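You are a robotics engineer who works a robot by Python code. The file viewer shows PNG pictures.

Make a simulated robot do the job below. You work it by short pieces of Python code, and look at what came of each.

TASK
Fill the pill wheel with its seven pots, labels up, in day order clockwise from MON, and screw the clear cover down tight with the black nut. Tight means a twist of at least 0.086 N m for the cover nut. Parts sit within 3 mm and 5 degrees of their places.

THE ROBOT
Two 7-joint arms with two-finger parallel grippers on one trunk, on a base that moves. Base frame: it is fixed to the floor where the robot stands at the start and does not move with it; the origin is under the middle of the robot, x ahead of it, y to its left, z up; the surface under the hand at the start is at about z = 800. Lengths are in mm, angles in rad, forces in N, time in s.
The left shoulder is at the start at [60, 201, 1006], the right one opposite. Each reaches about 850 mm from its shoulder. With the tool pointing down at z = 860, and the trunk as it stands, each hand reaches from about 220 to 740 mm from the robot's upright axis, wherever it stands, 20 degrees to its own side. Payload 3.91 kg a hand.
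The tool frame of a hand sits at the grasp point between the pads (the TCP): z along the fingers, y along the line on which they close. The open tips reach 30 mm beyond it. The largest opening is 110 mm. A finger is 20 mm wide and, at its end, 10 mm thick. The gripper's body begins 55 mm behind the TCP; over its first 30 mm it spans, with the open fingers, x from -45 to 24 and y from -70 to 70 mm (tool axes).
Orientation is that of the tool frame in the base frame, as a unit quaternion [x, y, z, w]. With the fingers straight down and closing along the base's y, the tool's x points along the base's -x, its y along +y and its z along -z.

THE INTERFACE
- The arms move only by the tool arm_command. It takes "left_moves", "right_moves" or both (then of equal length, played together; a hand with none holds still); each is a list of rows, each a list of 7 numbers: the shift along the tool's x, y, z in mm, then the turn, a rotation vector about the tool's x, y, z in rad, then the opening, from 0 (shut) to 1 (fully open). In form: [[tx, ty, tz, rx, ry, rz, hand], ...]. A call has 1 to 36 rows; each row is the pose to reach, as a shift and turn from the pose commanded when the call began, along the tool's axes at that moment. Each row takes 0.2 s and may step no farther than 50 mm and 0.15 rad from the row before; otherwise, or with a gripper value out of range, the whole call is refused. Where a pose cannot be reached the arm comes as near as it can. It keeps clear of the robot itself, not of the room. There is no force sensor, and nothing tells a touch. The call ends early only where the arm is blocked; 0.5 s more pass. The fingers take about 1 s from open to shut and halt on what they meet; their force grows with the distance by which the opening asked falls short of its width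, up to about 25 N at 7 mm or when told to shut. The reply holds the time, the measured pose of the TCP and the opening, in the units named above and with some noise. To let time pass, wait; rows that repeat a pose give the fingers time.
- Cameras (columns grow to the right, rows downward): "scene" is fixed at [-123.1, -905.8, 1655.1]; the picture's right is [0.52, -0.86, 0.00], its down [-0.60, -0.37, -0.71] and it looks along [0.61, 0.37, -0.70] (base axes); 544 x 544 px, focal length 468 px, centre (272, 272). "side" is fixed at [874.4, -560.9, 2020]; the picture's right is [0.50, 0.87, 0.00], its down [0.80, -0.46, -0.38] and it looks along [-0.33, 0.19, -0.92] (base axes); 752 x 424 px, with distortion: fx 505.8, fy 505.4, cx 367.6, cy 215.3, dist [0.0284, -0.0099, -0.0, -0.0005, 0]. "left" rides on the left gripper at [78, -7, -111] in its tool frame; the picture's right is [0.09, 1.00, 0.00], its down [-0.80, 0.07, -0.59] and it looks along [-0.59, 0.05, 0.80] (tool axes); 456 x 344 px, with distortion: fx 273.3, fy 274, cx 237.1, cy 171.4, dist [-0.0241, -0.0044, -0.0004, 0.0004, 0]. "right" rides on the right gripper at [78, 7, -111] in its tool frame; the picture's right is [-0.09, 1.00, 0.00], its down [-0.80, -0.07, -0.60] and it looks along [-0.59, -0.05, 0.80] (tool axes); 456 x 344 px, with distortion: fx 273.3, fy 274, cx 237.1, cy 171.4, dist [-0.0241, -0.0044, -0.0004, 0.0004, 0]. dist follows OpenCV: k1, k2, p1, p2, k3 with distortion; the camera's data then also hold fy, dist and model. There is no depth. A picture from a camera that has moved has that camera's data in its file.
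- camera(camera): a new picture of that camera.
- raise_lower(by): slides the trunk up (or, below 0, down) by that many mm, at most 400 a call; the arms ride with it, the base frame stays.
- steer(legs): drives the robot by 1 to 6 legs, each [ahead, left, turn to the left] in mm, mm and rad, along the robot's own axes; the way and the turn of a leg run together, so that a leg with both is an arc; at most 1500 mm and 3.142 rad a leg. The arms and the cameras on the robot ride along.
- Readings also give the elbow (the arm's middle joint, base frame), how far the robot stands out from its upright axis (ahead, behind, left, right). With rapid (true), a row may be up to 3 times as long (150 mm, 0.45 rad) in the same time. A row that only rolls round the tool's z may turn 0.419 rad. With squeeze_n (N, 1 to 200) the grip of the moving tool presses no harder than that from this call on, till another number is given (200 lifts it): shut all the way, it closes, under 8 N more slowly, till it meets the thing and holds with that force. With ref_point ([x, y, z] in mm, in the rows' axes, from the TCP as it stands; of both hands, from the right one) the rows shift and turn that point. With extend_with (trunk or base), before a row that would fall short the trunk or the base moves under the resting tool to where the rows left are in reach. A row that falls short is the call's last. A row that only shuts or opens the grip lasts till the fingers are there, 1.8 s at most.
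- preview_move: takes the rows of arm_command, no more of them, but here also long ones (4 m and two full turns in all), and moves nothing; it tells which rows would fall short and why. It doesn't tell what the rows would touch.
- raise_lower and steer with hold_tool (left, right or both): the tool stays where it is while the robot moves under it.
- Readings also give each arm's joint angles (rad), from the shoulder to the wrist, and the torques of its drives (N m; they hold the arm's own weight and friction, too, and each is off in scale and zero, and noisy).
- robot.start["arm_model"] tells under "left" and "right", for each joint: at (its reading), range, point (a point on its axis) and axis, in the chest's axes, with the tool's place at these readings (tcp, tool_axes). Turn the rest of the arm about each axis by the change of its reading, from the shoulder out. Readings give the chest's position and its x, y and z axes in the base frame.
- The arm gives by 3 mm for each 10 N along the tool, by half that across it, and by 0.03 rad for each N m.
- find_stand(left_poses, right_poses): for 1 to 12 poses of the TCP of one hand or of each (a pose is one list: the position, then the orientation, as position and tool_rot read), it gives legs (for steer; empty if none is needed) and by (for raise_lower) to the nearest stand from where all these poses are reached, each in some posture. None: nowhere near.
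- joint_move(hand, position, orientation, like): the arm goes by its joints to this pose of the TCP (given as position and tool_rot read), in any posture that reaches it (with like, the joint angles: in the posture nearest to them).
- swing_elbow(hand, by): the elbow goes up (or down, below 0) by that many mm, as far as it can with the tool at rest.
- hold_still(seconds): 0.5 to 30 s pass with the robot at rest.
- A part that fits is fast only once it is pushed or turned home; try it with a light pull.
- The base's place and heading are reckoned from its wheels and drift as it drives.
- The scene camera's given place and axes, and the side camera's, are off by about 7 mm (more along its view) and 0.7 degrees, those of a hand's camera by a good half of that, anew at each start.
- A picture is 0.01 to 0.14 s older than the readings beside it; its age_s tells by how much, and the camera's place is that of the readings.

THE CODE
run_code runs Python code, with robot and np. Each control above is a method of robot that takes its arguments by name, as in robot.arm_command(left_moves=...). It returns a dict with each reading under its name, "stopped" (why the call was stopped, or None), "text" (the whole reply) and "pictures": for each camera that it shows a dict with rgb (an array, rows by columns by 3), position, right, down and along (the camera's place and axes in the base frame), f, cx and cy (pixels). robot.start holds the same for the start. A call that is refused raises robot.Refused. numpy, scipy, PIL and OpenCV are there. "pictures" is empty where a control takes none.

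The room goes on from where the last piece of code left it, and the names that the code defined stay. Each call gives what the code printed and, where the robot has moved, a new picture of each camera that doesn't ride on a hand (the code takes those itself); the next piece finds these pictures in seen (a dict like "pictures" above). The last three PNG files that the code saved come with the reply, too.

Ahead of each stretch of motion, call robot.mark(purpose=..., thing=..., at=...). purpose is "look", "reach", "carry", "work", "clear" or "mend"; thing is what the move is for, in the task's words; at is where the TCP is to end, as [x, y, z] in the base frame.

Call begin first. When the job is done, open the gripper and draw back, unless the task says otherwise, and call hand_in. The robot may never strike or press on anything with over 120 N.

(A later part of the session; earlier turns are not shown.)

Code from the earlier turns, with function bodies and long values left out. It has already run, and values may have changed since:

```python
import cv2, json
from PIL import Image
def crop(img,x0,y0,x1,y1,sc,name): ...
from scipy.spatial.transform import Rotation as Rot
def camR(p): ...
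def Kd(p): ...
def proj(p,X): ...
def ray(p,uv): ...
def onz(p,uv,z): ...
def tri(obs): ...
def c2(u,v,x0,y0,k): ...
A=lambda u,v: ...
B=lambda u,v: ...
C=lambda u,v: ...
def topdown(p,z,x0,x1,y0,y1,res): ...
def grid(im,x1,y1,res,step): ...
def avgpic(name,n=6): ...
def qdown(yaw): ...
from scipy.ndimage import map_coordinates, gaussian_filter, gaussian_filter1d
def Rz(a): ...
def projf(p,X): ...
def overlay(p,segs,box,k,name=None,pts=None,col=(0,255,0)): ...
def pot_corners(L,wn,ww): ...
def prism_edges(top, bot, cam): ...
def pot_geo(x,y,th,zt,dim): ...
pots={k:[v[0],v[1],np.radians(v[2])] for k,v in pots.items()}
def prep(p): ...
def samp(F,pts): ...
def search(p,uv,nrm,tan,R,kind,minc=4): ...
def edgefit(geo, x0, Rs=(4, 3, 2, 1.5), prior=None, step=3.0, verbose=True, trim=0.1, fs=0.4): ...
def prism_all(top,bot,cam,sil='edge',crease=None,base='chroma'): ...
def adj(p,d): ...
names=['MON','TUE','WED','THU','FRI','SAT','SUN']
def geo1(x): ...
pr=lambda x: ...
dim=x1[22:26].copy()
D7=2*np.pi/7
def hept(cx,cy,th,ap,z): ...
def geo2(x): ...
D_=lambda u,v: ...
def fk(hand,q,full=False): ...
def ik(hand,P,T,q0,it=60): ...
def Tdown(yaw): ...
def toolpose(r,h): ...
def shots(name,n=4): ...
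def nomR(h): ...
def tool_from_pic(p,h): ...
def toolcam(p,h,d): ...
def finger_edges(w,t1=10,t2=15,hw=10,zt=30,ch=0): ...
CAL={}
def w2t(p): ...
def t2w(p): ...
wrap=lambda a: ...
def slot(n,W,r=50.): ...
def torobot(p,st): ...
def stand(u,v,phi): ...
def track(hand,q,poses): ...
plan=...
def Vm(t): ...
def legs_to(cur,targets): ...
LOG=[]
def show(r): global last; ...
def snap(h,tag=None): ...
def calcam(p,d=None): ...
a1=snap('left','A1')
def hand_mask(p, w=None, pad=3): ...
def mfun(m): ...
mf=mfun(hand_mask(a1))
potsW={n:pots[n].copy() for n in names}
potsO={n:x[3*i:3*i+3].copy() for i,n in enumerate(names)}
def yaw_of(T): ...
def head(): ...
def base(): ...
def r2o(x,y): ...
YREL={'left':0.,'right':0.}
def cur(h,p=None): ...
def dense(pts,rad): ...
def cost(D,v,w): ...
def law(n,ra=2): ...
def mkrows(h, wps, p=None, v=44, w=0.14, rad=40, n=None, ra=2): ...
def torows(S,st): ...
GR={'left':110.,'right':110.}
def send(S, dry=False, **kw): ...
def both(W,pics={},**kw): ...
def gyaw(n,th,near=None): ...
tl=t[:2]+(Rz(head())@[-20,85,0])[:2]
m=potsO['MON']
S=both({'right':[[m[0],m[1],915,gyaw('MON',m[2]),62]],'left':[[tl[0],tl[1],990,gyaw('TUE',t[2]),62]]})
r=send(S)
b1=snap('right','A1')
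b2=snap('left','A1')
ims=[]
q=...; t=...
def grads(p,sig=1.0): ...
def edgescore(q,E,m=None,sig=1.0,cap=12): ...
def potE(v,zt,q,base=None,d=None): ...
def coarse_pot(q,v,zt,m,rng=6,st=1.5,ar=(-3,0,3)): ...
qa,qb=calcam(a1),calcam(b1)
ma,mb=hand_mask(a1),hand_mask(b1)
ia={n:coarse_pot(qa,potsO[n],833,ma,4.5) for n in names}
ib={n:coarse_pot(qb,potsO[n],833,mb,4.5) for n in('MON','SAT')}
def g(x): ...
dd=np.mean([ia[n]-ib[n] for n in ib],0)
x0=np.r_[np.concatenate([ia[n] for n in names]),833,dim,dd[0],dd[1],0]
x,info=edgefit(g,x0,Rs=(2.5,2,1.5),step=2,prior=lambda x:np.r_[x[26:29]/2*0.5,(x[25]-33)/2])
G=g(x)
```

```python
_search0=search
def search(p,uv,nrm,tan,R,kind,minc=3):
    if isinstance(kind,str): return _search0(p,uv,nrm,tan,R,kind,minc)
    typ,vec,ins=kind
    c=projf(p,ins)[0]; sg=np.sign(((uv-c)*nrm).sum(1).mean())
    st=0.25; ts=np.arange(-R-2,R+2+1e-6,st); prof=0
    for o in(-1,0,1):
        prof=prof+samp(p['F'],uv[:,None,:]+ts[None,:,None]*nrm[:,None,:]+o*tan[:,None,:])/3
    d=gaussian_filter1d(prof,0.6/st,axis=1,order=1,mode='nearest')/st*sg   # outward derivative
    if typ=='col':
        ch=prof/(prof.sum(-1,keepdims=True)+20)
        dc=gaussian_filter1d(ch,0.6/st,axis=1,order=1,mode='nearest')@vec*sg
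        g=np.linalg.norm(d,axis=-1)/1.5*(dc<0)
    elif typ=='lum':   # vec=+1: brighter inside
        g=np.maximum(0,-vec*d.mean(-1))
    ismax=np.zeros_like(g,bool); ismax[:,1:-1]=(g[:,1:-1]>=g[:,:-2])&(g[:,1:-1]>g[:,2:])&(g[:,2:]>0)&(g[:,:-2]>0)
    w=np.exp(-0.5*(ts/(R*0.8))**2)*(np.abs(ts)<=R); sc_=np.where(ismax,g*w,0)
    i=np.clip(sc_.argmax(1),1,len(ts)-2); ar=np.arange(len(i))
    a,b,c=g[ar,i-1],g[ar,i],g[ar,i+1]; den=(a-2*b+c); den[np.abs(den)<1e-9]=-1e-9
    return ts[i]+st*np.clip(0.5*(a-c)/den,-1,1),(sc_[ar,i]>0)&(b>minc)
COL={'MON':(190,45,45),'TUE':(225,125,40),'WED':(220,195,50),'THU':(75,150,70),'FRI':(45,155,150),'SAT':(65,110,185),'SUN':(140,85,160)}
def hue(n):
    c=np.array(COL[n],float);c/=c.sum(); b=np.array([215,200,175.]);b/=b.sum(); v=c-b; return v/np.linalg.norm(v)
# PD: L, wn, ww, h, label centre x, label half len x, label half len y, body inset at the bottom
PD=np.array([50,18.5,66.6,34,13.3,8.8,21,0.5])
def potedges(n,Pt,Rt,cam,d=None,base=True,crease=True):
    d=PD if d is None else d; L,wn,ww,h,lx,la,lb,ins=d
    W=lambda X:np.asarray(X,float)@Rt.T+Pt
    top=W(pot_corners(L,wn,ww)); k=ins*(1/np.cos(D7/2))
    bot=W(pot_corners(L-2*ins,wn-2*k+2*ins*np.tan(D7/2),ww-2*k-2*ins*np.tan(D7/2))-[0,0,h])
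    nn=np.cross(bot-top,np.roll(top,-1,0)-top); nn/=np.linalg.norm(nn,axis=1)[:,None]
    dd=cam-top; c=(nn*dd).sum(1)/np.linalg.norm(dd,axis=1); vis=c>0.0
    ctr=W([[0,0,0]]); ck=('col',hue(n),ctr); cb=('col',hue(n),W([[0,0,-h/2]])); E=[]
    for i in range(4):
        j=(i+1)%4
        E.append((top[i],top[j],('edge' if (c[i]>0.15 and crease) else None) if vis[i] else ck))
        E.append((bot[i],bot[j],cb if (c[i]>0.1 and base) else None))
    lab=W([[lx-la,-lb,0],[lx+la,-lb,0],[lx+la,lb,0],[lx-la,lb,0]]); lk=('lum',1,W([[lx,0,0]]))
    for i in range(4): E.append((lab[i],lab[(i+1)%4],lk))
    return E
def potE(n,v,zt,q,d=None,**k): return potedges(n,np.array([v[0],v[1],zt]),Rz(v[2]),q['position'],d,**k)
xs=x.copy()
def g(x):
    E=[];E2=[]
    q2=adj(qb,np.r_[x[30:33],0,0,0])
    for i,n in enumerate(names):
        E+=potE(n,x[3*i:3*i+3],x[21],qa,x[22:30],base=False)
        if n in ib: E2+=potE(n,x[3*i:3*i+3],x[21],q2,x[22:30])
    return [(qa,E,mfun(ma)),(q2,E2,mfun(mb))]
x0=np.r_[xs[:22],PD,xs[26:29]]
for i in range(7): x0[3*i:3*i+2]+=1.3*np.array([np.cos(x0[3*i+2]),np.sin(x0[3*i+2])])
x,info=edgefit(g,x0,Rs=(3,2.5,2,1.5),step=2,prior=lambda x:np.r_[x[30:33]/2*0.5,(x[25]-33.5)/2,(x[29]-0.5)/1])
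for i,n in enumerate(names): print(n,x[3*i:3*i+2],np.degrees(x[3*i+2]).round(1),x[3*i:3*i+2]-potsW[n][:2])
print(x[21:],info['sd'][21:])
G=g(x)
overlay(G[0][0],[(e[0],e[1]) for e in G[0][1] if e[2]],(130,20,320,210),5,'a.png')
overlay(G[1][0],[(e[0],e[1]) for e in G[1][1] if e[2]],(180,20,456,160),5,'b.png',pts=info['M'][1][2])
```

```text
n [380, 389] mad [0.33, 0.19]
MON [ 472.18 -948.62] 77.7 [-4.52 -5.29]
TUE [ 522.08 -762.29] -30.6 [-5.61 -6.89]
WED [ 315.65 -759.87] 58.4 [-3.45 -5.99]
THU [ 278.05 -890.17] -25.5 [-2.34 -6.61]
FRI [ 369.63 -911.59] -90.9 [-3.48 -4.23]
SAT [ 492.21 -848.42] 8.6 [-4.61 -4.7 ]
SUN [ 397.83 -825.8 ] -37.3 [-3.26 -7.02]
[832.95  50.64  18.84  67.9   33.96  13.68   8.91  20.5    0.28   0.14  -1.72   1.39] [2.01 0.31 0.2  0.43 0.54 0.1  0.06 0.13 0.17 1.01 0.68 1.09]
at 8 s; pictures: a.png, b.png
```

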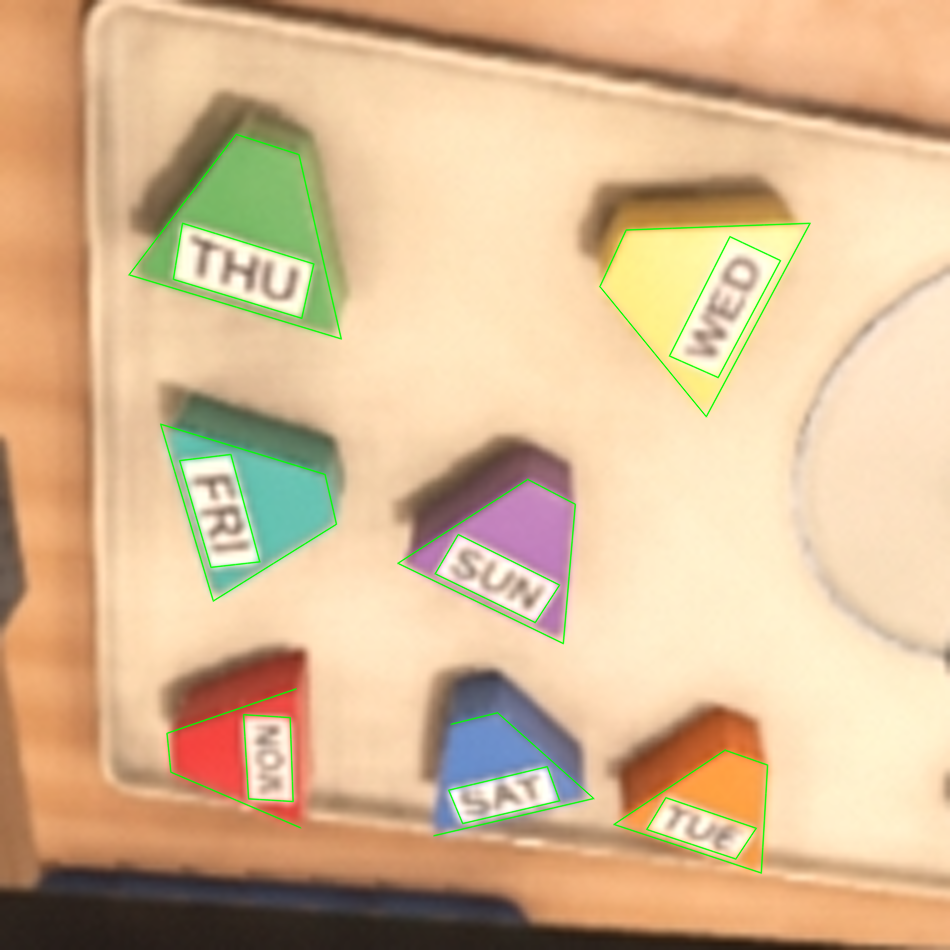

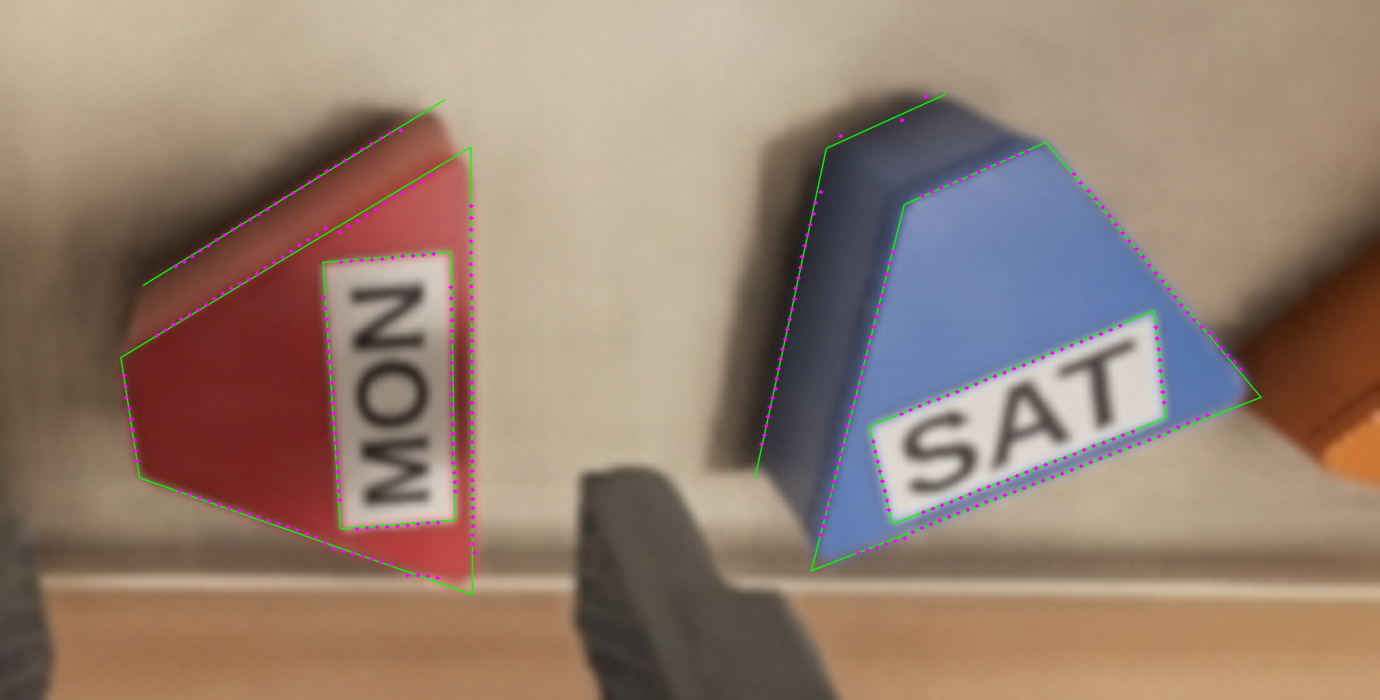

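```python
PD=x[22:30].copy(); ZT=833.
potsO={n:x[3*i:3*i+3].copy() for i,n in enumerate(names)}
def fitpot(p,n,v,zt=ZT,showimg='a.png',Rs=(4,3,2,1.5),freez=0.7):
    q=calcam(p); m=hand_mask(p)
    g=lambda x:[(q,potE(n,x[:3],x[3],q),mfun(m))]
    x,info=edgefit(g,np.r_[v[:3],zt],Rs=Rs,step=2,prior=lambda x:[(x[3]-zt)/freez*0.1])
    if showimg:
        c=projf(q,[x[0],x[1],x[3]])[0].astype(int); box=(max(0,c[0]-90),max(0,c[1]-70),min(456,c[0]+90),min(344,c[1]+70))
        overlay(q,[(e[0],e[1]) for e in g(x)[0][1] if e[2]],box,5,showimg,pts=info['M'][0][2])
    print(n,'fit',x[:2],np.degrees(x[2]).round(1),'ztop',x[3].round(1),'in tool',p['T'].T@(np.r_[x[:2],x[3]]-p['P']))
    return x
def grasp(h,n,p,v,depth=15,close=40):
    y=gyaw(n,v[2],YREL[h]); z=v[3]+30-depth
    ps,st=mkrows(h,[[v[0],v[1],min(z+35,p['P'][2]-5),y,GR[h]],[v[0],v[1],z,y,GR[h]]],p,v=22,rad=15)
    ps=np.vstack([ps,np.r_[ps[-1][:4],close]])
    robot.mark(purpose='reach',thing=n+' pot',at=[float(v[0]),float(v[1]),float(z)])
    return send({h:(ps,st)})
v=fitpot(b1,'MON',potsO['MON']+[0,1.7,0],832)
r=grasp('right','MON',b1,v)
c1=snap('right','A1 MON held')
Image.fromarray(cv2.resize(c1['rgb'],None,fx=3,fy=3,interpolation=cv2.INTER_CUBIC)).save('b.png')
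print(c1['P'])
```

```text
n [191] mad [0.22]
MON fit [ 472.1 -946.9] 77.7 ztop 831.3 in tool [-1.75 -0.33 82.78]
rows 7 preview: every row is in reach
t 10.9 stopped None base [-111.5, -699.7, -0.228] chest [-113.8, -701.4, 1006.1]
  left [521.8, -673.0, 993.1] yaw 59.2 w 61.8 q [-0.29, 0.859, -0.279, 0.894, -0.136, 1.449, 1.381] tq [-4.46, -14.44, 0.96, -5.73, -0.08, -0.05, -0.01]
  right [474.5, -948.8, 848.7] yaw -12.5 w 49.5 q [-0.278, 1.1, -0.225, 0.953, -0.155, 1.159, 0.227] tq [-9.78, -18.18, 0.65, -7.46, 0.04, -0.08, 0.05]
[ 473.37 -947.92  847.51]
at 11 s; pictures: scene, side, a.png, b.png
```

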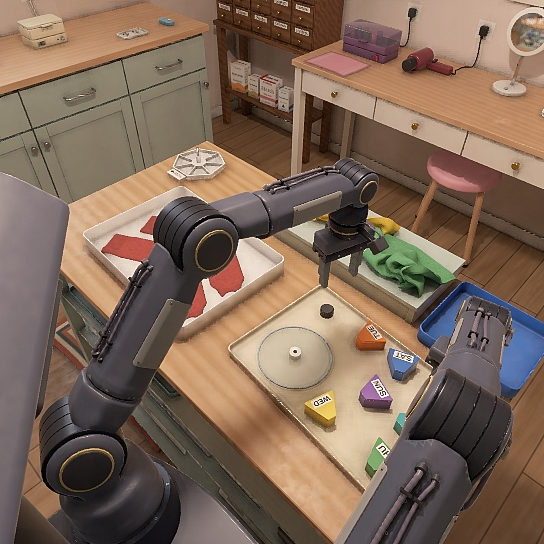

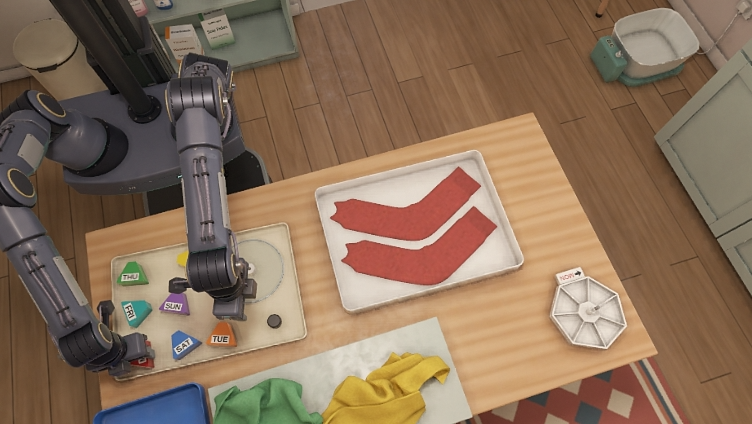

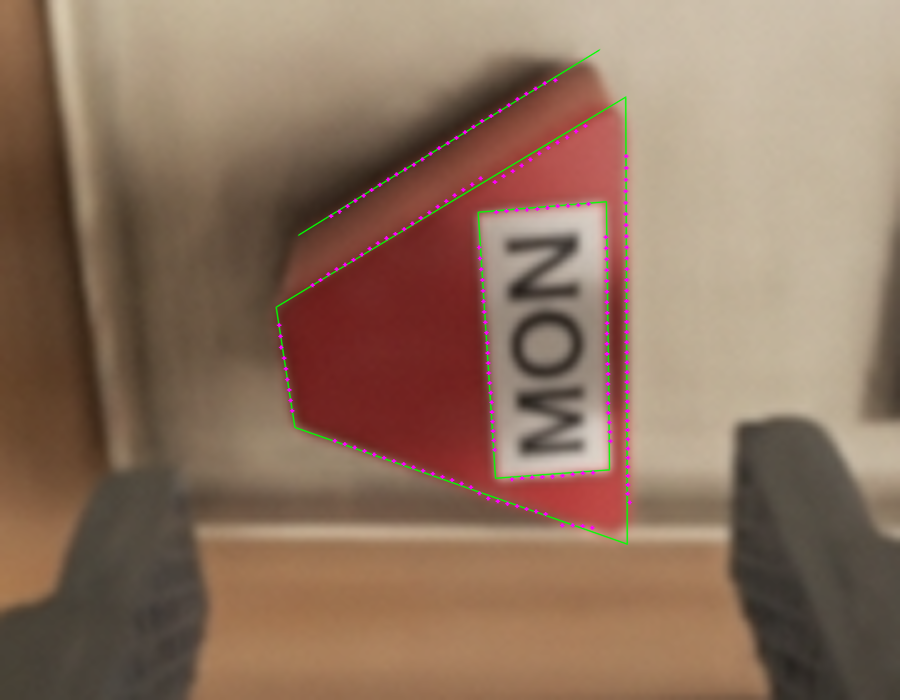

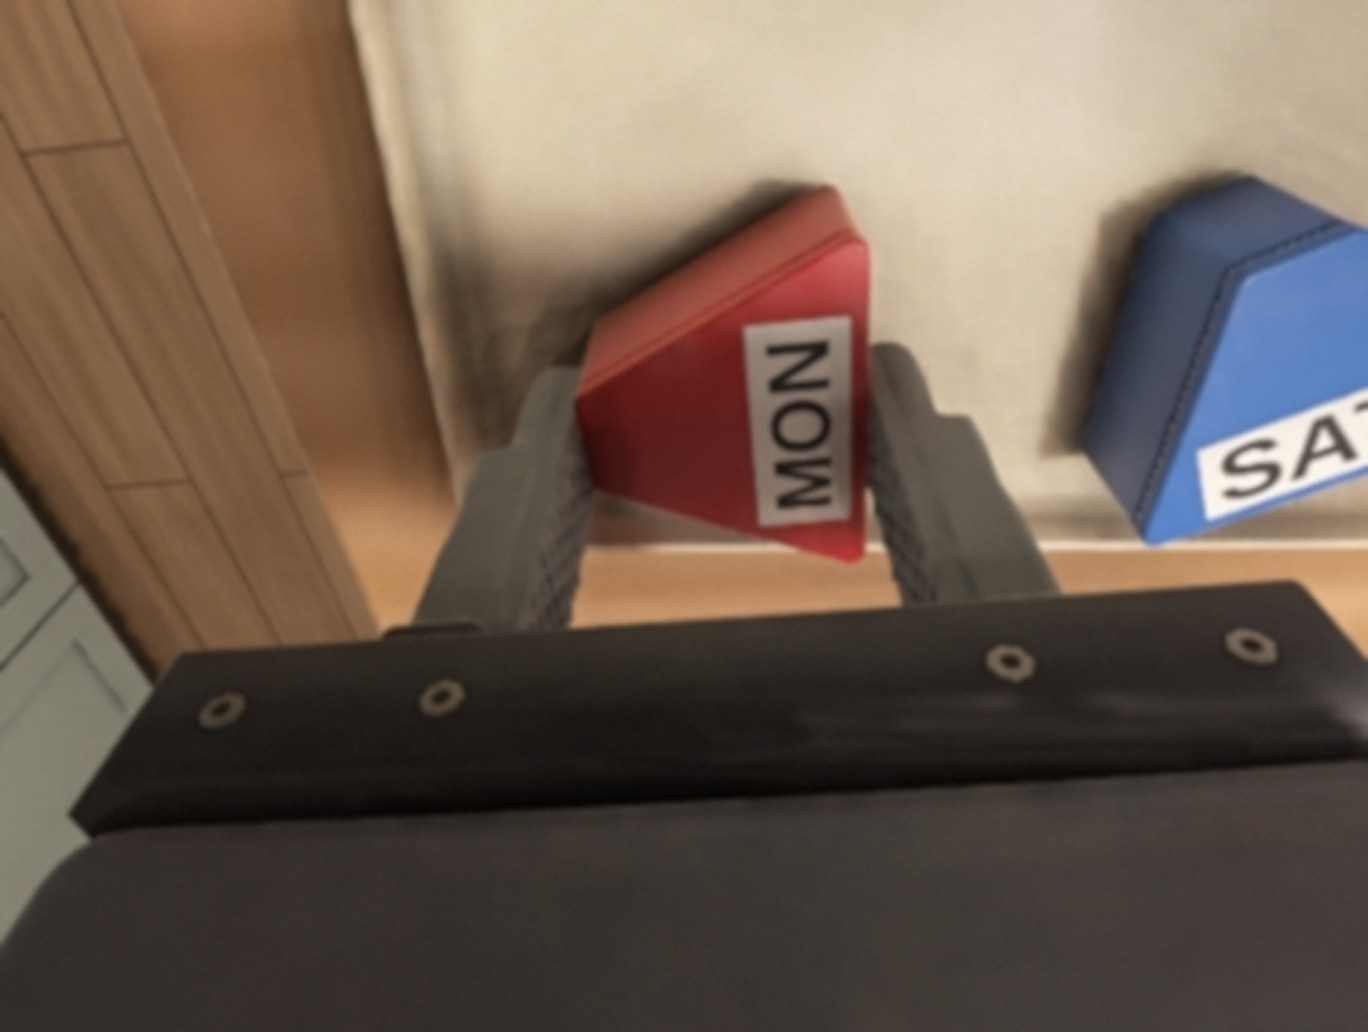

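```python
def potR_tool(n):
    sg=plan[n][1]   # outward direction = sg * tool y ; pot up = -tool z
    xo=np.array([0,sg,0.]); zo=np.array([0,0,-1.]); return np.c_[xo,np.cross(zo,xo),zo]
HELD={}
def inhand(p,n,showimg='a.png',x0=None,dimsfree=False):
    h=p['hand']; q=toolcam(p,h,CAL[h]); m=hand_mask(p,pad=2)
    # the fingers hide the pot only from beside: use the mask of the body alone
    mb_=hand_mask(p,w=300)
    def g(x):
        R=Rot.from_rotvec(x[3:6]).as_matrix()@potR_tool(n)
        return [(q,potedges(n,x[:3],R,q['position'],x[6:14] if dimsfree else None),mfun(mb_))]
    x0=np.r_[0,0,15,0,0,0] if x0 is None else np.array(x0[:6])
    if dimsfree: x0=np.r_[x0,PD]
    def pr(x):
        o=np.r_[x[3:6]/0.01*0.5]
        return np.r_[o,x[1]/0.3,(x[6:14]-PD)/np.array([.4,1,1,1,1,1,1,.5])] if dimsfree else o
    x,info=edgefit(g,x0,Rs=(5,3,2,1.5),step=2,prior=pr)
    print(n,'in hand',x[:3],np.degrees(x[3:6]),x[6:])
    if showimg: overlay(q,[(e[0],e[1]) for e in g(x)[0][1] if e[2]],(150,40,330,210),5,showimg,pts=info['M'][0][2])
    HELD[h]=(n,x[:6].copy()); return x
x=inhand(c1,'MON'); x=inhand(c1,'MON',dimsfree=True,showimg='b.png')
P=cur('right')[0]; t=potsO['TUE']
cr=r2o(500,-170)
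S=both({'right':[[P[0],P[1],925,YREL['right'],40],[cr[0],cr[1],985,np.radians(80),40]],
        'left':[[t[0],t[1],915,gyaw('TUE',t[2]),62]]},rad=50)
print(S['right'][0],S['left'][0])
send(S,dry=True)
```

```text
n [249] mad [0.31]
MON in hand [ 1.11 -0.07 15.25] [-0.58  0.6  -0.44] []
n [248] mad [0.18]
MON in hand [ 1.4  -0.16 14.85] [-0.42  0.5  -0.51] [50.73 18.68 67.47 33.9  13.79  8.8  20.22  0.33]
[[ 474.5  -948.8   863.14    0.01   40.  ]
 [ 473.05 -949.12  891.93    0.03   40.  ]
 [ 460.04 -951.98  921.81    0.16   40.  ]
 [ 446.2  -955.02  935.05    0.29   40.  ]
 [ 432.33 -958.07  943.11    0.43   40.  ]
 [ 418.46 -961.11  949.14    0.57   40.  ]
 [ 404.58 -964.16  955.12    0.71   40.  ]
 [ 390.71 -967.21  961.09    0.84   40.  ]
 [ 376.84 -970.26  967.07    0.98   40.  ]
 [ 362.96 -973.31  973.05    1.12   40.  ]
 [ 349.09 -976.36  979.02    1.26   40.  ]
 [ 339.84 -978.39  983.01    1.35   40.  ]
 [ 335.21 -979.41  985.      1.4    40.  ]] [[ 521.81 -675.71  990.73    1.26   62.  ]
 [ 521.83 -681.12  986.      1.26   62.  ]
 [ 521.85 -689.23  978.9     1.26   62.  ]
 [ 521.88 -697.35  971.8     1.26   62.  ]
 [ 521.9  -705.47  964.7     1.26   62.  ]
 [ 521.93 -713.59  957.6     1.26   62.  ]
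 [ 521.95 -721.7   950.5     1.26   62.  ]
 [ 521.98 -729.82  943.4     1.26   62.  ]
 [ 522.   -737.94  936.3     1.26   62.  ]
 [ 522.03 -746.05  929.2     1.26   62.  ]
 [ 522.06 -754.17  922.1     1.26   62.  ]
 [ 522.07 -759.58  917.37    1.26   62.  ]
 [ 522.08 -762.29  915.      1.26   62.  ]]
rows 13 preview: every row is in reach
at 11 s; pictures: scene, side, a.png, b.png
```

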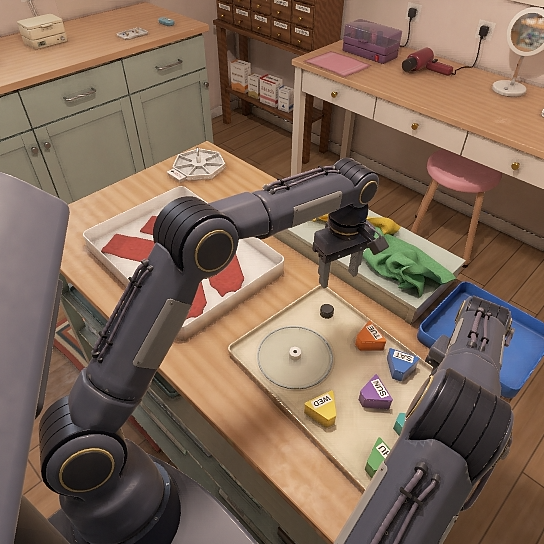

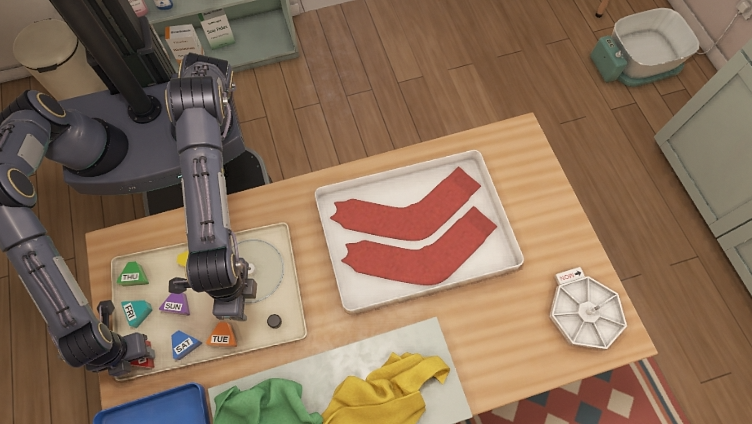

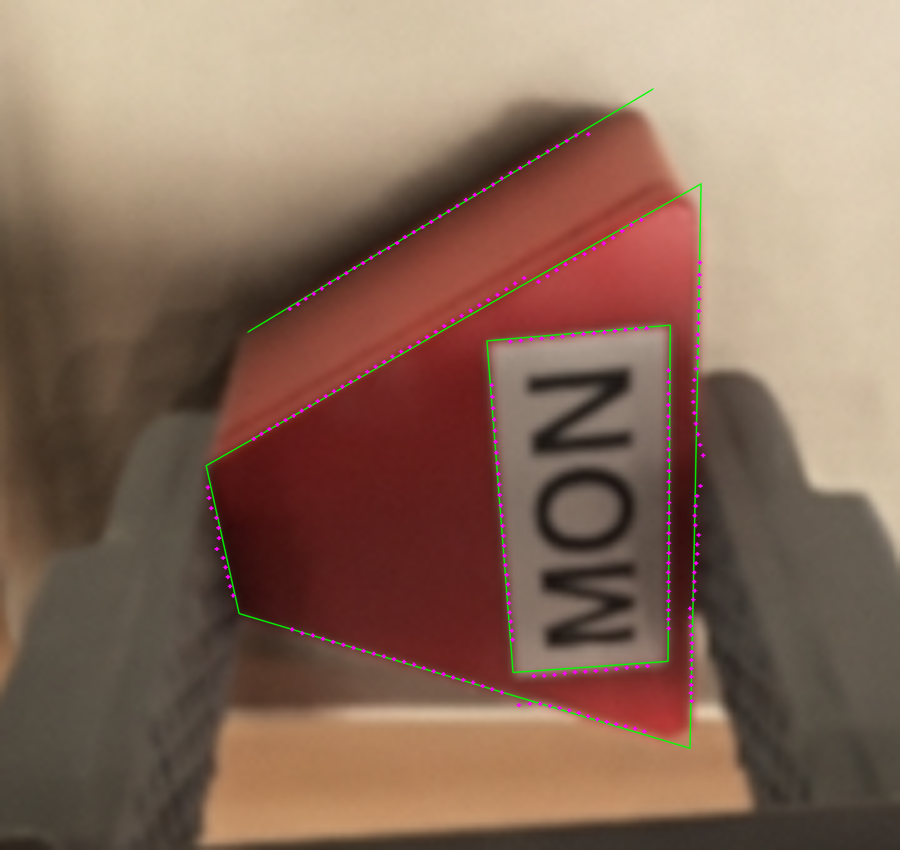

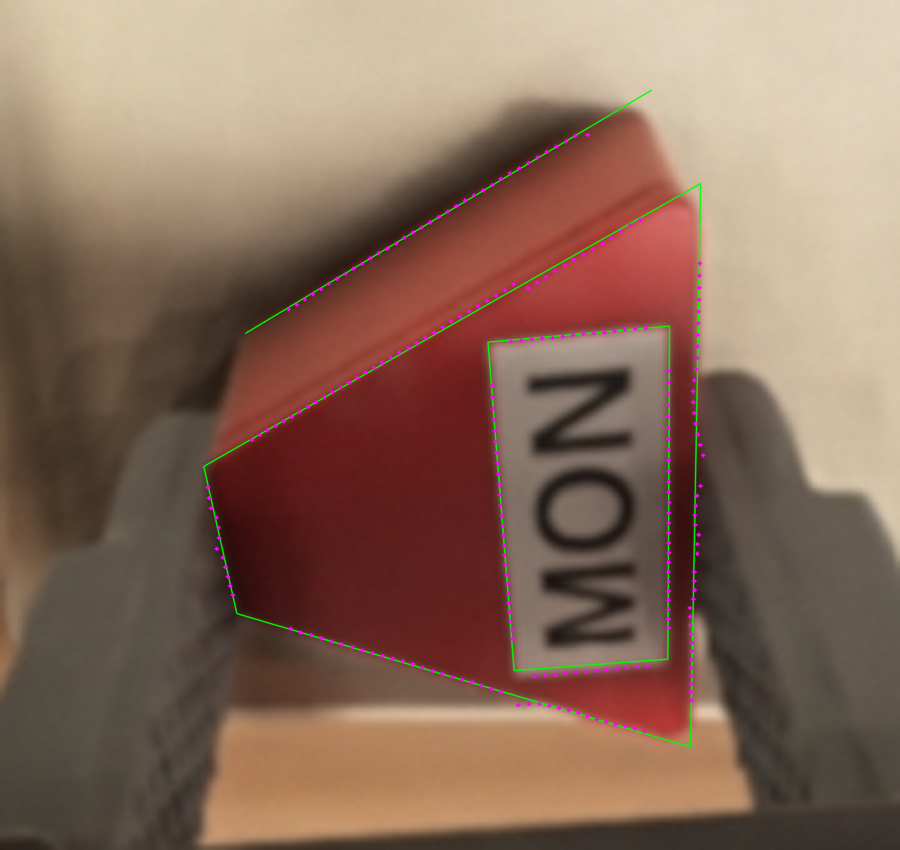

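```python
robot.mark(purpose='carry',thing='MON pot (right hand), while the left reaches for TUE',at=[float(cr[0]),float(cr[1]),985.])
r=send(S)
d1=snap('left','A1'); d2=snap('right','A1 carry')
print(d1['P'],d2['P'])
v=fitpot(d1,'TUE',potsO['TUE'])
x=inhand(d2,'MON',showimg='b.png')
Image.fromarray(cv2.resize(d1['rgb'],None,fx=2,fy=2,interpolation=cv2.INTER_CUBIC)).save('c.png')
```

```text
rows 13 preview: every row is in reach
t 14.0 stopped None base [-111.5, -699.7, -0.228] chest [-114.3, -701.9, 1006.1]
  left [519.4, -762.4, 913.0] yaw 59.6 w 61.8 q [-0.36, 1.072, -0.265, 0.834, -0.112, 1.328, 1.52] tq [-4.72, -15.94, 1.12, -5.65, -0.04, -0.11, -0.04]
  right [334.4, -978.1, 985.0] yaw 66.7 w 49.5 q [-0.187, 0.513, 0.04, 1.494, -0.387, 1.236, -1.025] tq [-6.75, -11.41, 1.69, -7.97, 0.02, 0.08, 0.07]
[ 519.84 -764.17  913.04] [ 334.33 -977.38  985.57]
n [181] mad [0.27]
TUE fit [ 522.23 -761.45] -32.5 ztop 833.4 in tool [-3.61 -0.56 79.66]
n [121] mad [0.49]
MON in hand [ 1.93  0.   14.6 ] [1.55 1.79 0.03] []
at 14 s; pictures: scene, side, a.png, b.png, c.png
```

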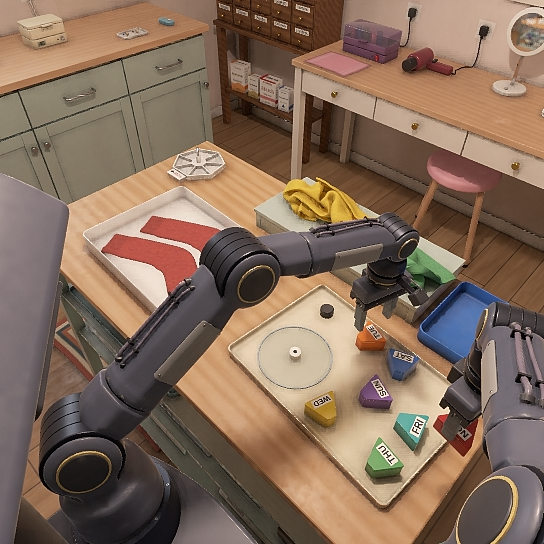

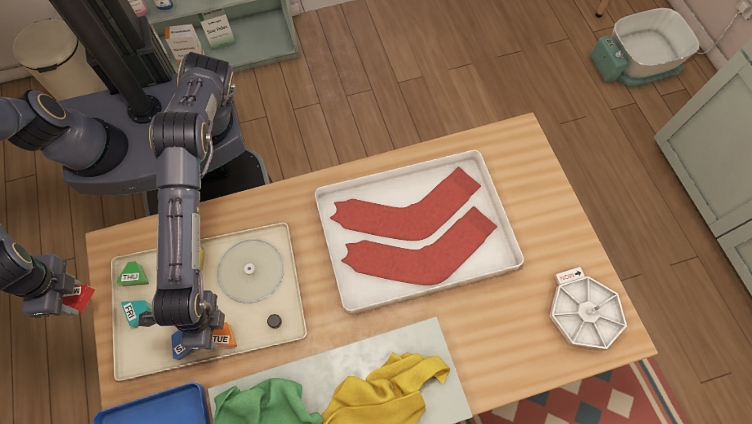

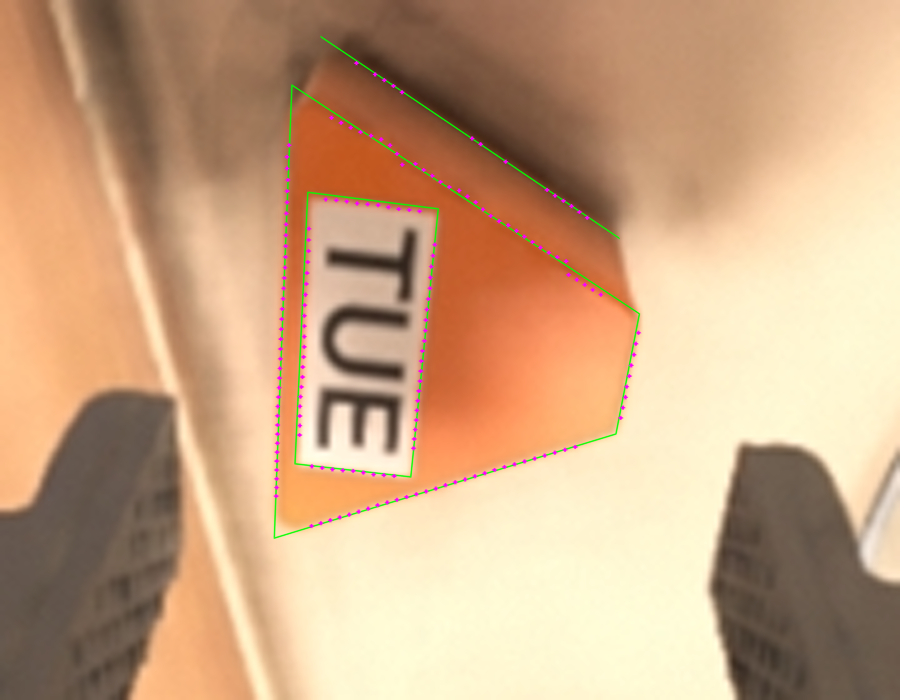

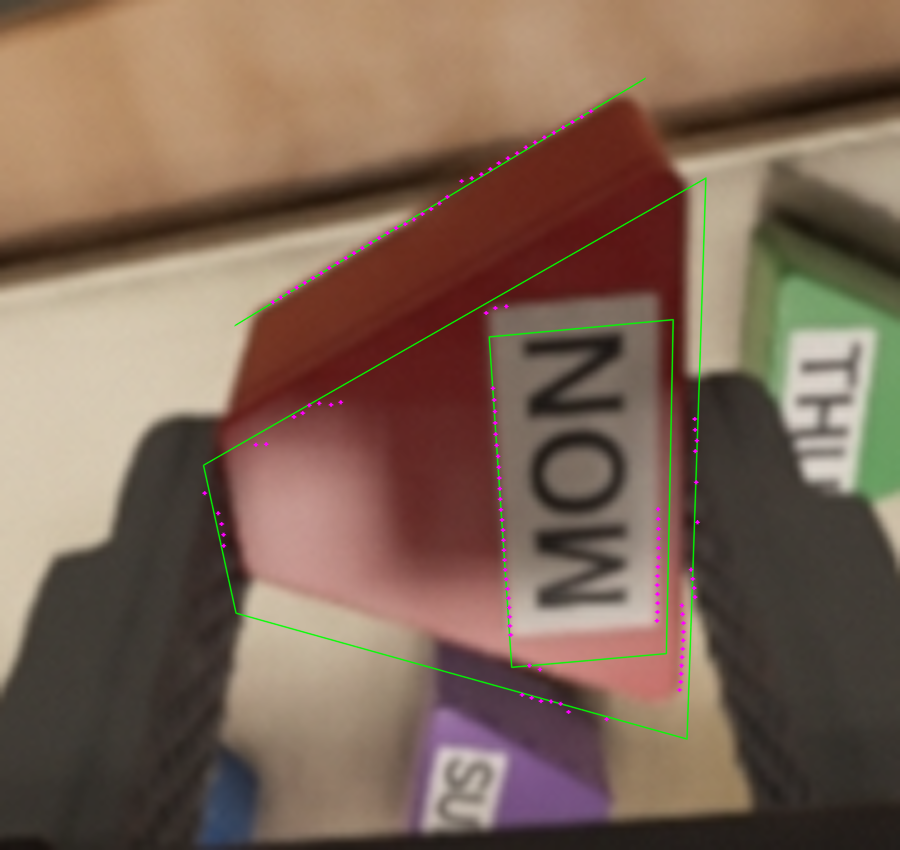

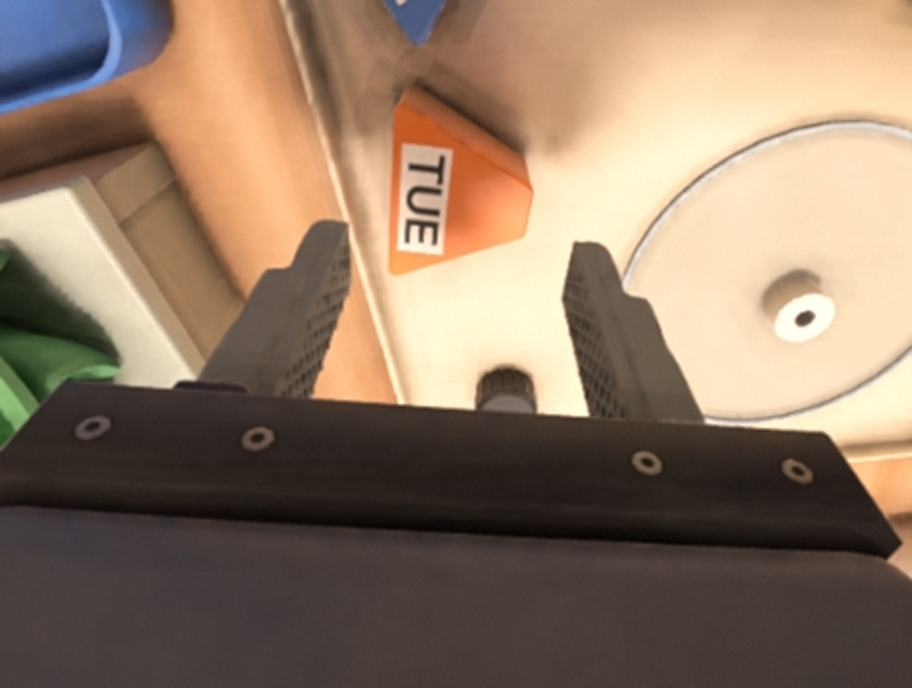

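```python
x=inhand(d2,'MON',showimg='a.png',x0=[1,0,21,0,0,0])
x=inhand(d2,'MON',showimg='a.png',x0=x)
im=np.hstack([cv2.resize(p['rgb'][40:230,130:350],None,fx=4,fy=4,interpolation=cv2.INTER_CUBIC) for p in(c1,d2)])
Image.fromarray(im).save('b.png')
print(c1['age_s'],d2['age_s'])
print(LOG[-2]['text']);print(LOG[-1]['text'])
```

```text
n [203] mad [0.28]
MON in hand [ 1.64 -0.13 22.47] [-0.36 -1.58 -0.06] []
n [203] mad [0.28]
MON in hand [ 1.64 -0.13 22.47] [-0.36 -1.58 -0.06] []
0.02 0.031
time: 10.9
left_position: [521.8, -673.0, 993.1]
left_tool_rot: [-0.494, 0.869, 0.0, -0.002]
left_grip_width: 61.8
left_joint angles: [-0.29, 0.859, -0.279, 0.894, -0.136, 1.449, 1.381]
left_joint torques: [-4.46, -14.44, 0.96, -5.73, -0.08, -0.05, -0.01]
left_elbow: [227.1, -567.8, 1238.0]
right_position: [474.5, -948.8, 848.7]
right_tool_rot: [0.109, 0.994, 0.002, 0.002]
right_grip_width: 49.5
right_joint angles: [-0.278, 1.1, -0.225, 0.953, -0.155, 1.159, 0.227]
right_joint torques: [-9.78, -18.18, 0.65, -7.46, 0.04, -0.08, 0.05]
right_elbow: [185.0, -947.9, 1177.1]
right joints allow a turn about the tool's z of: [3.142, -3.491]
trunk travel left (down, up): [-450.0, 140.0]
robot x, y, heading: [-111.5, -699.7, -0.228]
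stands out: [677.0, 287.0, 290.0, 289.0]
chest position: [-113.8, -701.4, 1006.1]
chest axes: [[0.9744, -0.2247, -0.0029], [0.2247, 0.9744, -0.0001], [0.0028, -0.0005, 1.0]]
time: 14.0
left_position: [519.4, -762.4, 913.0]
left_tool_rot: [-0.497, 0.868, -0.001, 0.001]
left_grip_width: 61.8
left_joint angles: [-0.36, 1.072, -0.265, 0.834, -0.112, 1.328, 1.52]
left_joint torques: [-4.72, -15.94, 1.12, -5.65, -0.04, -0.11, -0.04]
left_elbow: [247.4, -624.1, 1193.5]
right_position: [334.4, -978.1, 985.0]
right_tool_rot: [-0.55, 0.835, -0.001, 0.0]
right_grip_width: 49.5
right_joint angles: [-0.187, 0.513, 0.04, 1.494, -0.387, 1.236, -1.025]
right_joint torques: [-6.75, -11.41, 1.69, -7.97, 0.02, 0.08, 0.07]
right_elbow: [41.1, -1020.2, 1289.2]
left joints allow a turn about the tool's z of: [4.712, -1.745]
right joints allow a turn about the tool's z of: [5.061, -2.094]
trunk travel left (down, up): [-450.0, 140.0]
robot x, y, heading: [-111.5, -699.7, -0.228]
stands out: [695.0, 287.0, 292.0, 343.0]
chest position: [-114.3, -701.9, 1006.1]
chest axes: [[0.9744, -0.2247, -0.0026], [0.2247, 0.9744, 0.0004], [0.0024, -0.0009, 1.0]]
at 14 s; pictures: a.png, b.png
```

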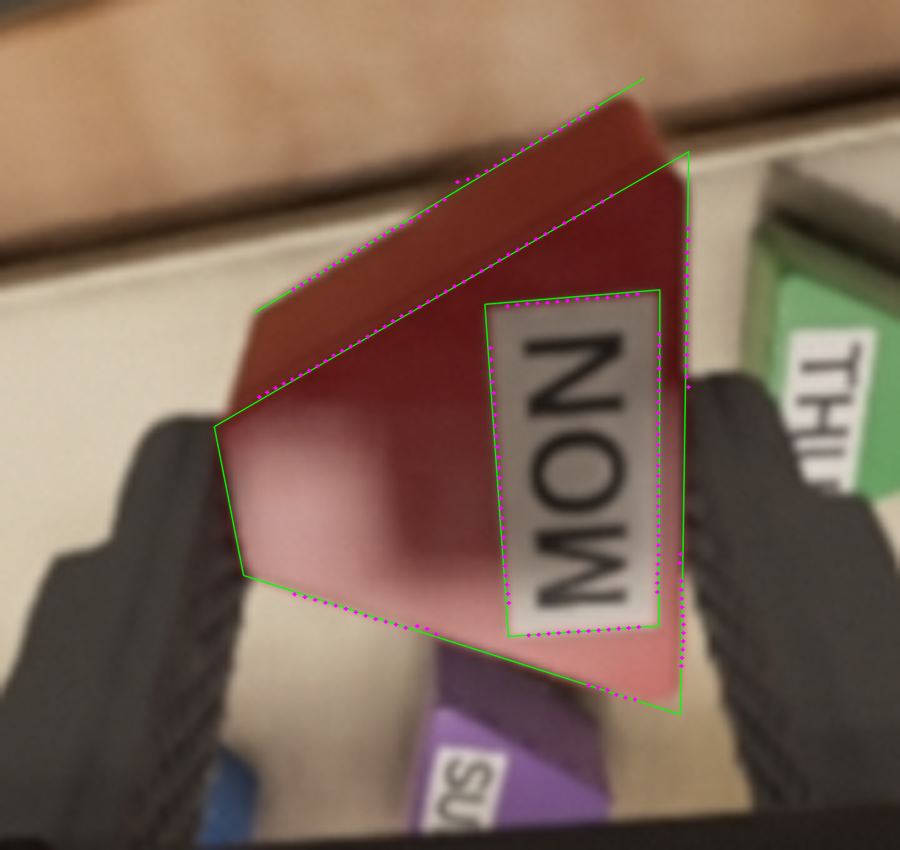

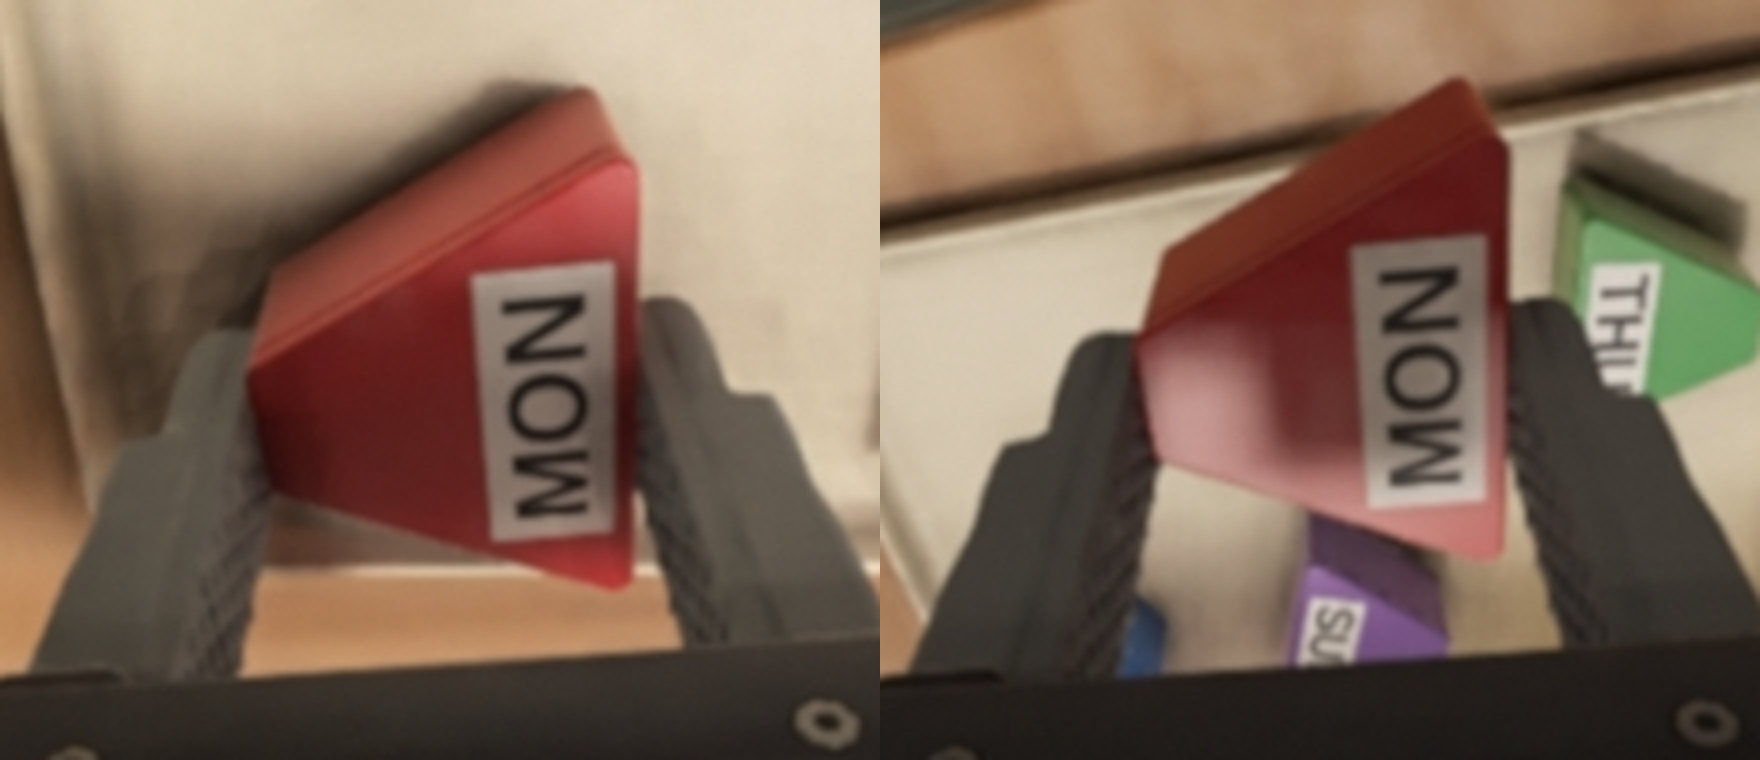

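```python
rw=torows(*S['right'])
print([repr(r_[6]) for r_ in rw]); print(repr(40/110))
print(np.array(rw))
import inspect
try: print(robot.arm_command.__doc__)
except Exception as e: print(e)
d3=snap('right','A1 carry'); x=inhand(d3,'MON',showimg=None,x0=x)
```

```text
['0.36363636363636365', '0.36363636363636365', '0.36363636363636365', '0.36363636363636365', '0.36363636363636365', '0.36363636363636365', '0.36363636363636365', '0.36363636363636365', '0.36363636363636365', '0.36363636363636365', '0.36363636363636365', '0.36363636363636365', '0.36363636363636365']
0.36363636363636365
[[  -0.05    0.06  -14.44    0.      0.     -0.      0.36]
 [   1.2    -0.44  -43.24    0.      0.     -0.02    0.36]
 [  13.16   -5.91  -73.19    0.      0.     -0.15    0.36]
 [  25.98  -11.82  -86.49    0.      0.     -0.28    0.36]
 [  38.82  -17.77  -94.63    0.      0.     -0.42    0.36]
 [  51.69  -23.72 -100.73    0.      0.     -0.56    0.36]
 [  64.55  -29.68 -106.78    0.      0.     -0.7     0.36]
 [  77.41  -35.63 -112.83    0.      0.01   -0.84    0.36]
 [  90.27  -41.59 -118.88    0.      0.01   -0.97    0.36]
 [ 103.14  -47.55 -124.92    0.      0.01   -1.11    0.36]
 [ 116.    -53.5  -130.97    0.      0.01   -1.25    0.36]
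 [ 124.57  -57.47 -135.      0.      0.01   -1.34    0.36]
 [ 128.86  -59.46 -137.02    0.      0.01   -1.39    0.36]]
None
n [206] mad [0.27]
MON in hand [ 1.64 -0.14 22.46] [-0.36 -1.58 -0.04] []
at 14 s; pictures: none, as the robot has not moved
```

```python
r=show(robot.hold_still(seconds=0.5))
d4=snap('right','A1 carry'); x=inhand(d4,'MON',showimg=None,x0=x)
d5=snap('left','A1'); print(d4['P'],d5['P']); v=fitpot(d5,'TUE',potsO['TUE'],showimg=None)
```

```text
t 14.5 stopped None base [-111.5, -699.7, -0.228] chest [-114.2, -701.9, 1006.1]
  left [519.5, -762.2, 913.1] yaw 59.6 w 61.8 q [-0.36, 1.072, -0.265, 0.834, -0.112, 1.328, 1.518] tq [-4.67, -16.23, 0.46, -5.74, -0.06, -0.05, 0.0]
  right [334.5, -977.9, 985.0] yaw 66.6 w 49.5 q [-0.187, 0.513, 0.04, 1.492, -0.387, 1.236, -1.023] tq [-6.85, -11.75, 1.7, -7.83, 0.04, -0.05, 0.04]
n [208] mad [0.26]
MON in hand [ 1.63 -0.13 22.5 ] [-0.33 -1.6  -0.03] []
[ 334.52 -977.22  985.57] [ 519.88 -763.99  913.24]
n [184] mad [0.26]
TUE fit [ 522.25 -761.46] -32.5 ztop 833.4 in tool [-3.43 -0.61 79.86]
at 14 s; pictures: scene, side
```

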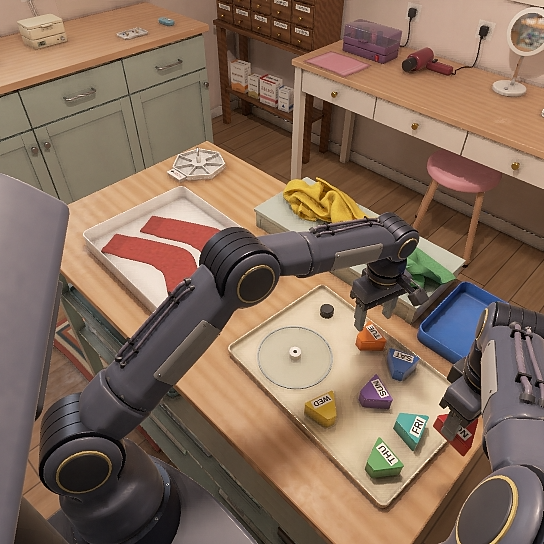

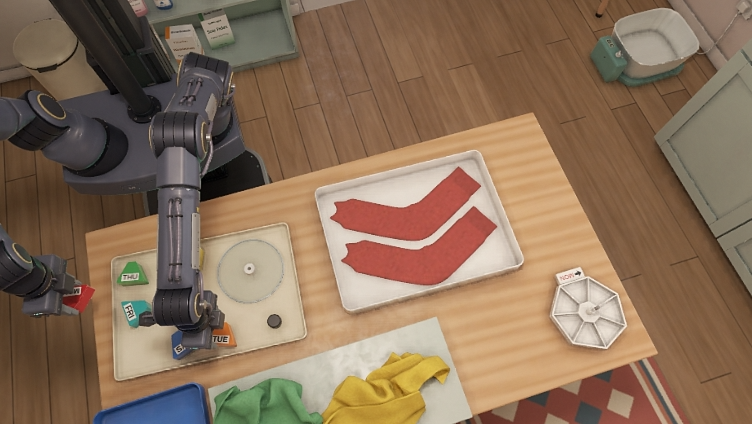

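```python
r=grasp('left','TUE',d5,v,depth=16,close=0)
e1=snap('left','A1 TUE held'); print(e1['P'])
x=inhand(e1,'TUE'); x=inhand(e1,'TUE',dimsfree=True,showimg='b.png',x0=x)
e2=snap('right','A1 carry'); inhand(e2,'MON',showimg=None,x0=HELD['right'][1])
```

```text
rows 7 preview: every row is in reach
t 17.1 stopped None base [-111.5, -699.7, -0.228] chest [-114.2, -701.9, 1006.1]
  left [523.7, -760.2, 846.8] yaw 57.6 w 49.7 q [-0.319, 1.154, -0.26, 0.881, -0.115, 1.199, 1.478] tq [-5.16, -16.35, 0.8, -6.12, -0.04, -0.05, -0.01]
  right [333.9, -978.3, 985.2] yaw 67.0 w 49.5 q [-0.185, 0.511, 0.042, 1.494, -0.387, 1.237, -1.03] tq [-6.88, -11.69, 1.68, -7.62, 0.02, -0.03, 0.01]
[ 522.19 -760.82  846.18]
n [255] mad [0.24]
TUE in hand [-0.24 -0.1  13.75] [-0.06 -0.07 -0.24] []
n [242] mad [0.11]
TUE in hand [ 0.33  0.01 12.79] [-0.09  0.27 -0.27] [50.78 18.46 67.72 33.71 13.64  8.7  19.64  0.49]
n [208] mad [0.28]
MON in hand [ 1.56 -0.13 22.64] [-0.39 -1.49 -0.03] []
at 17 s; pictures: scene, side, a.png, b.png
```

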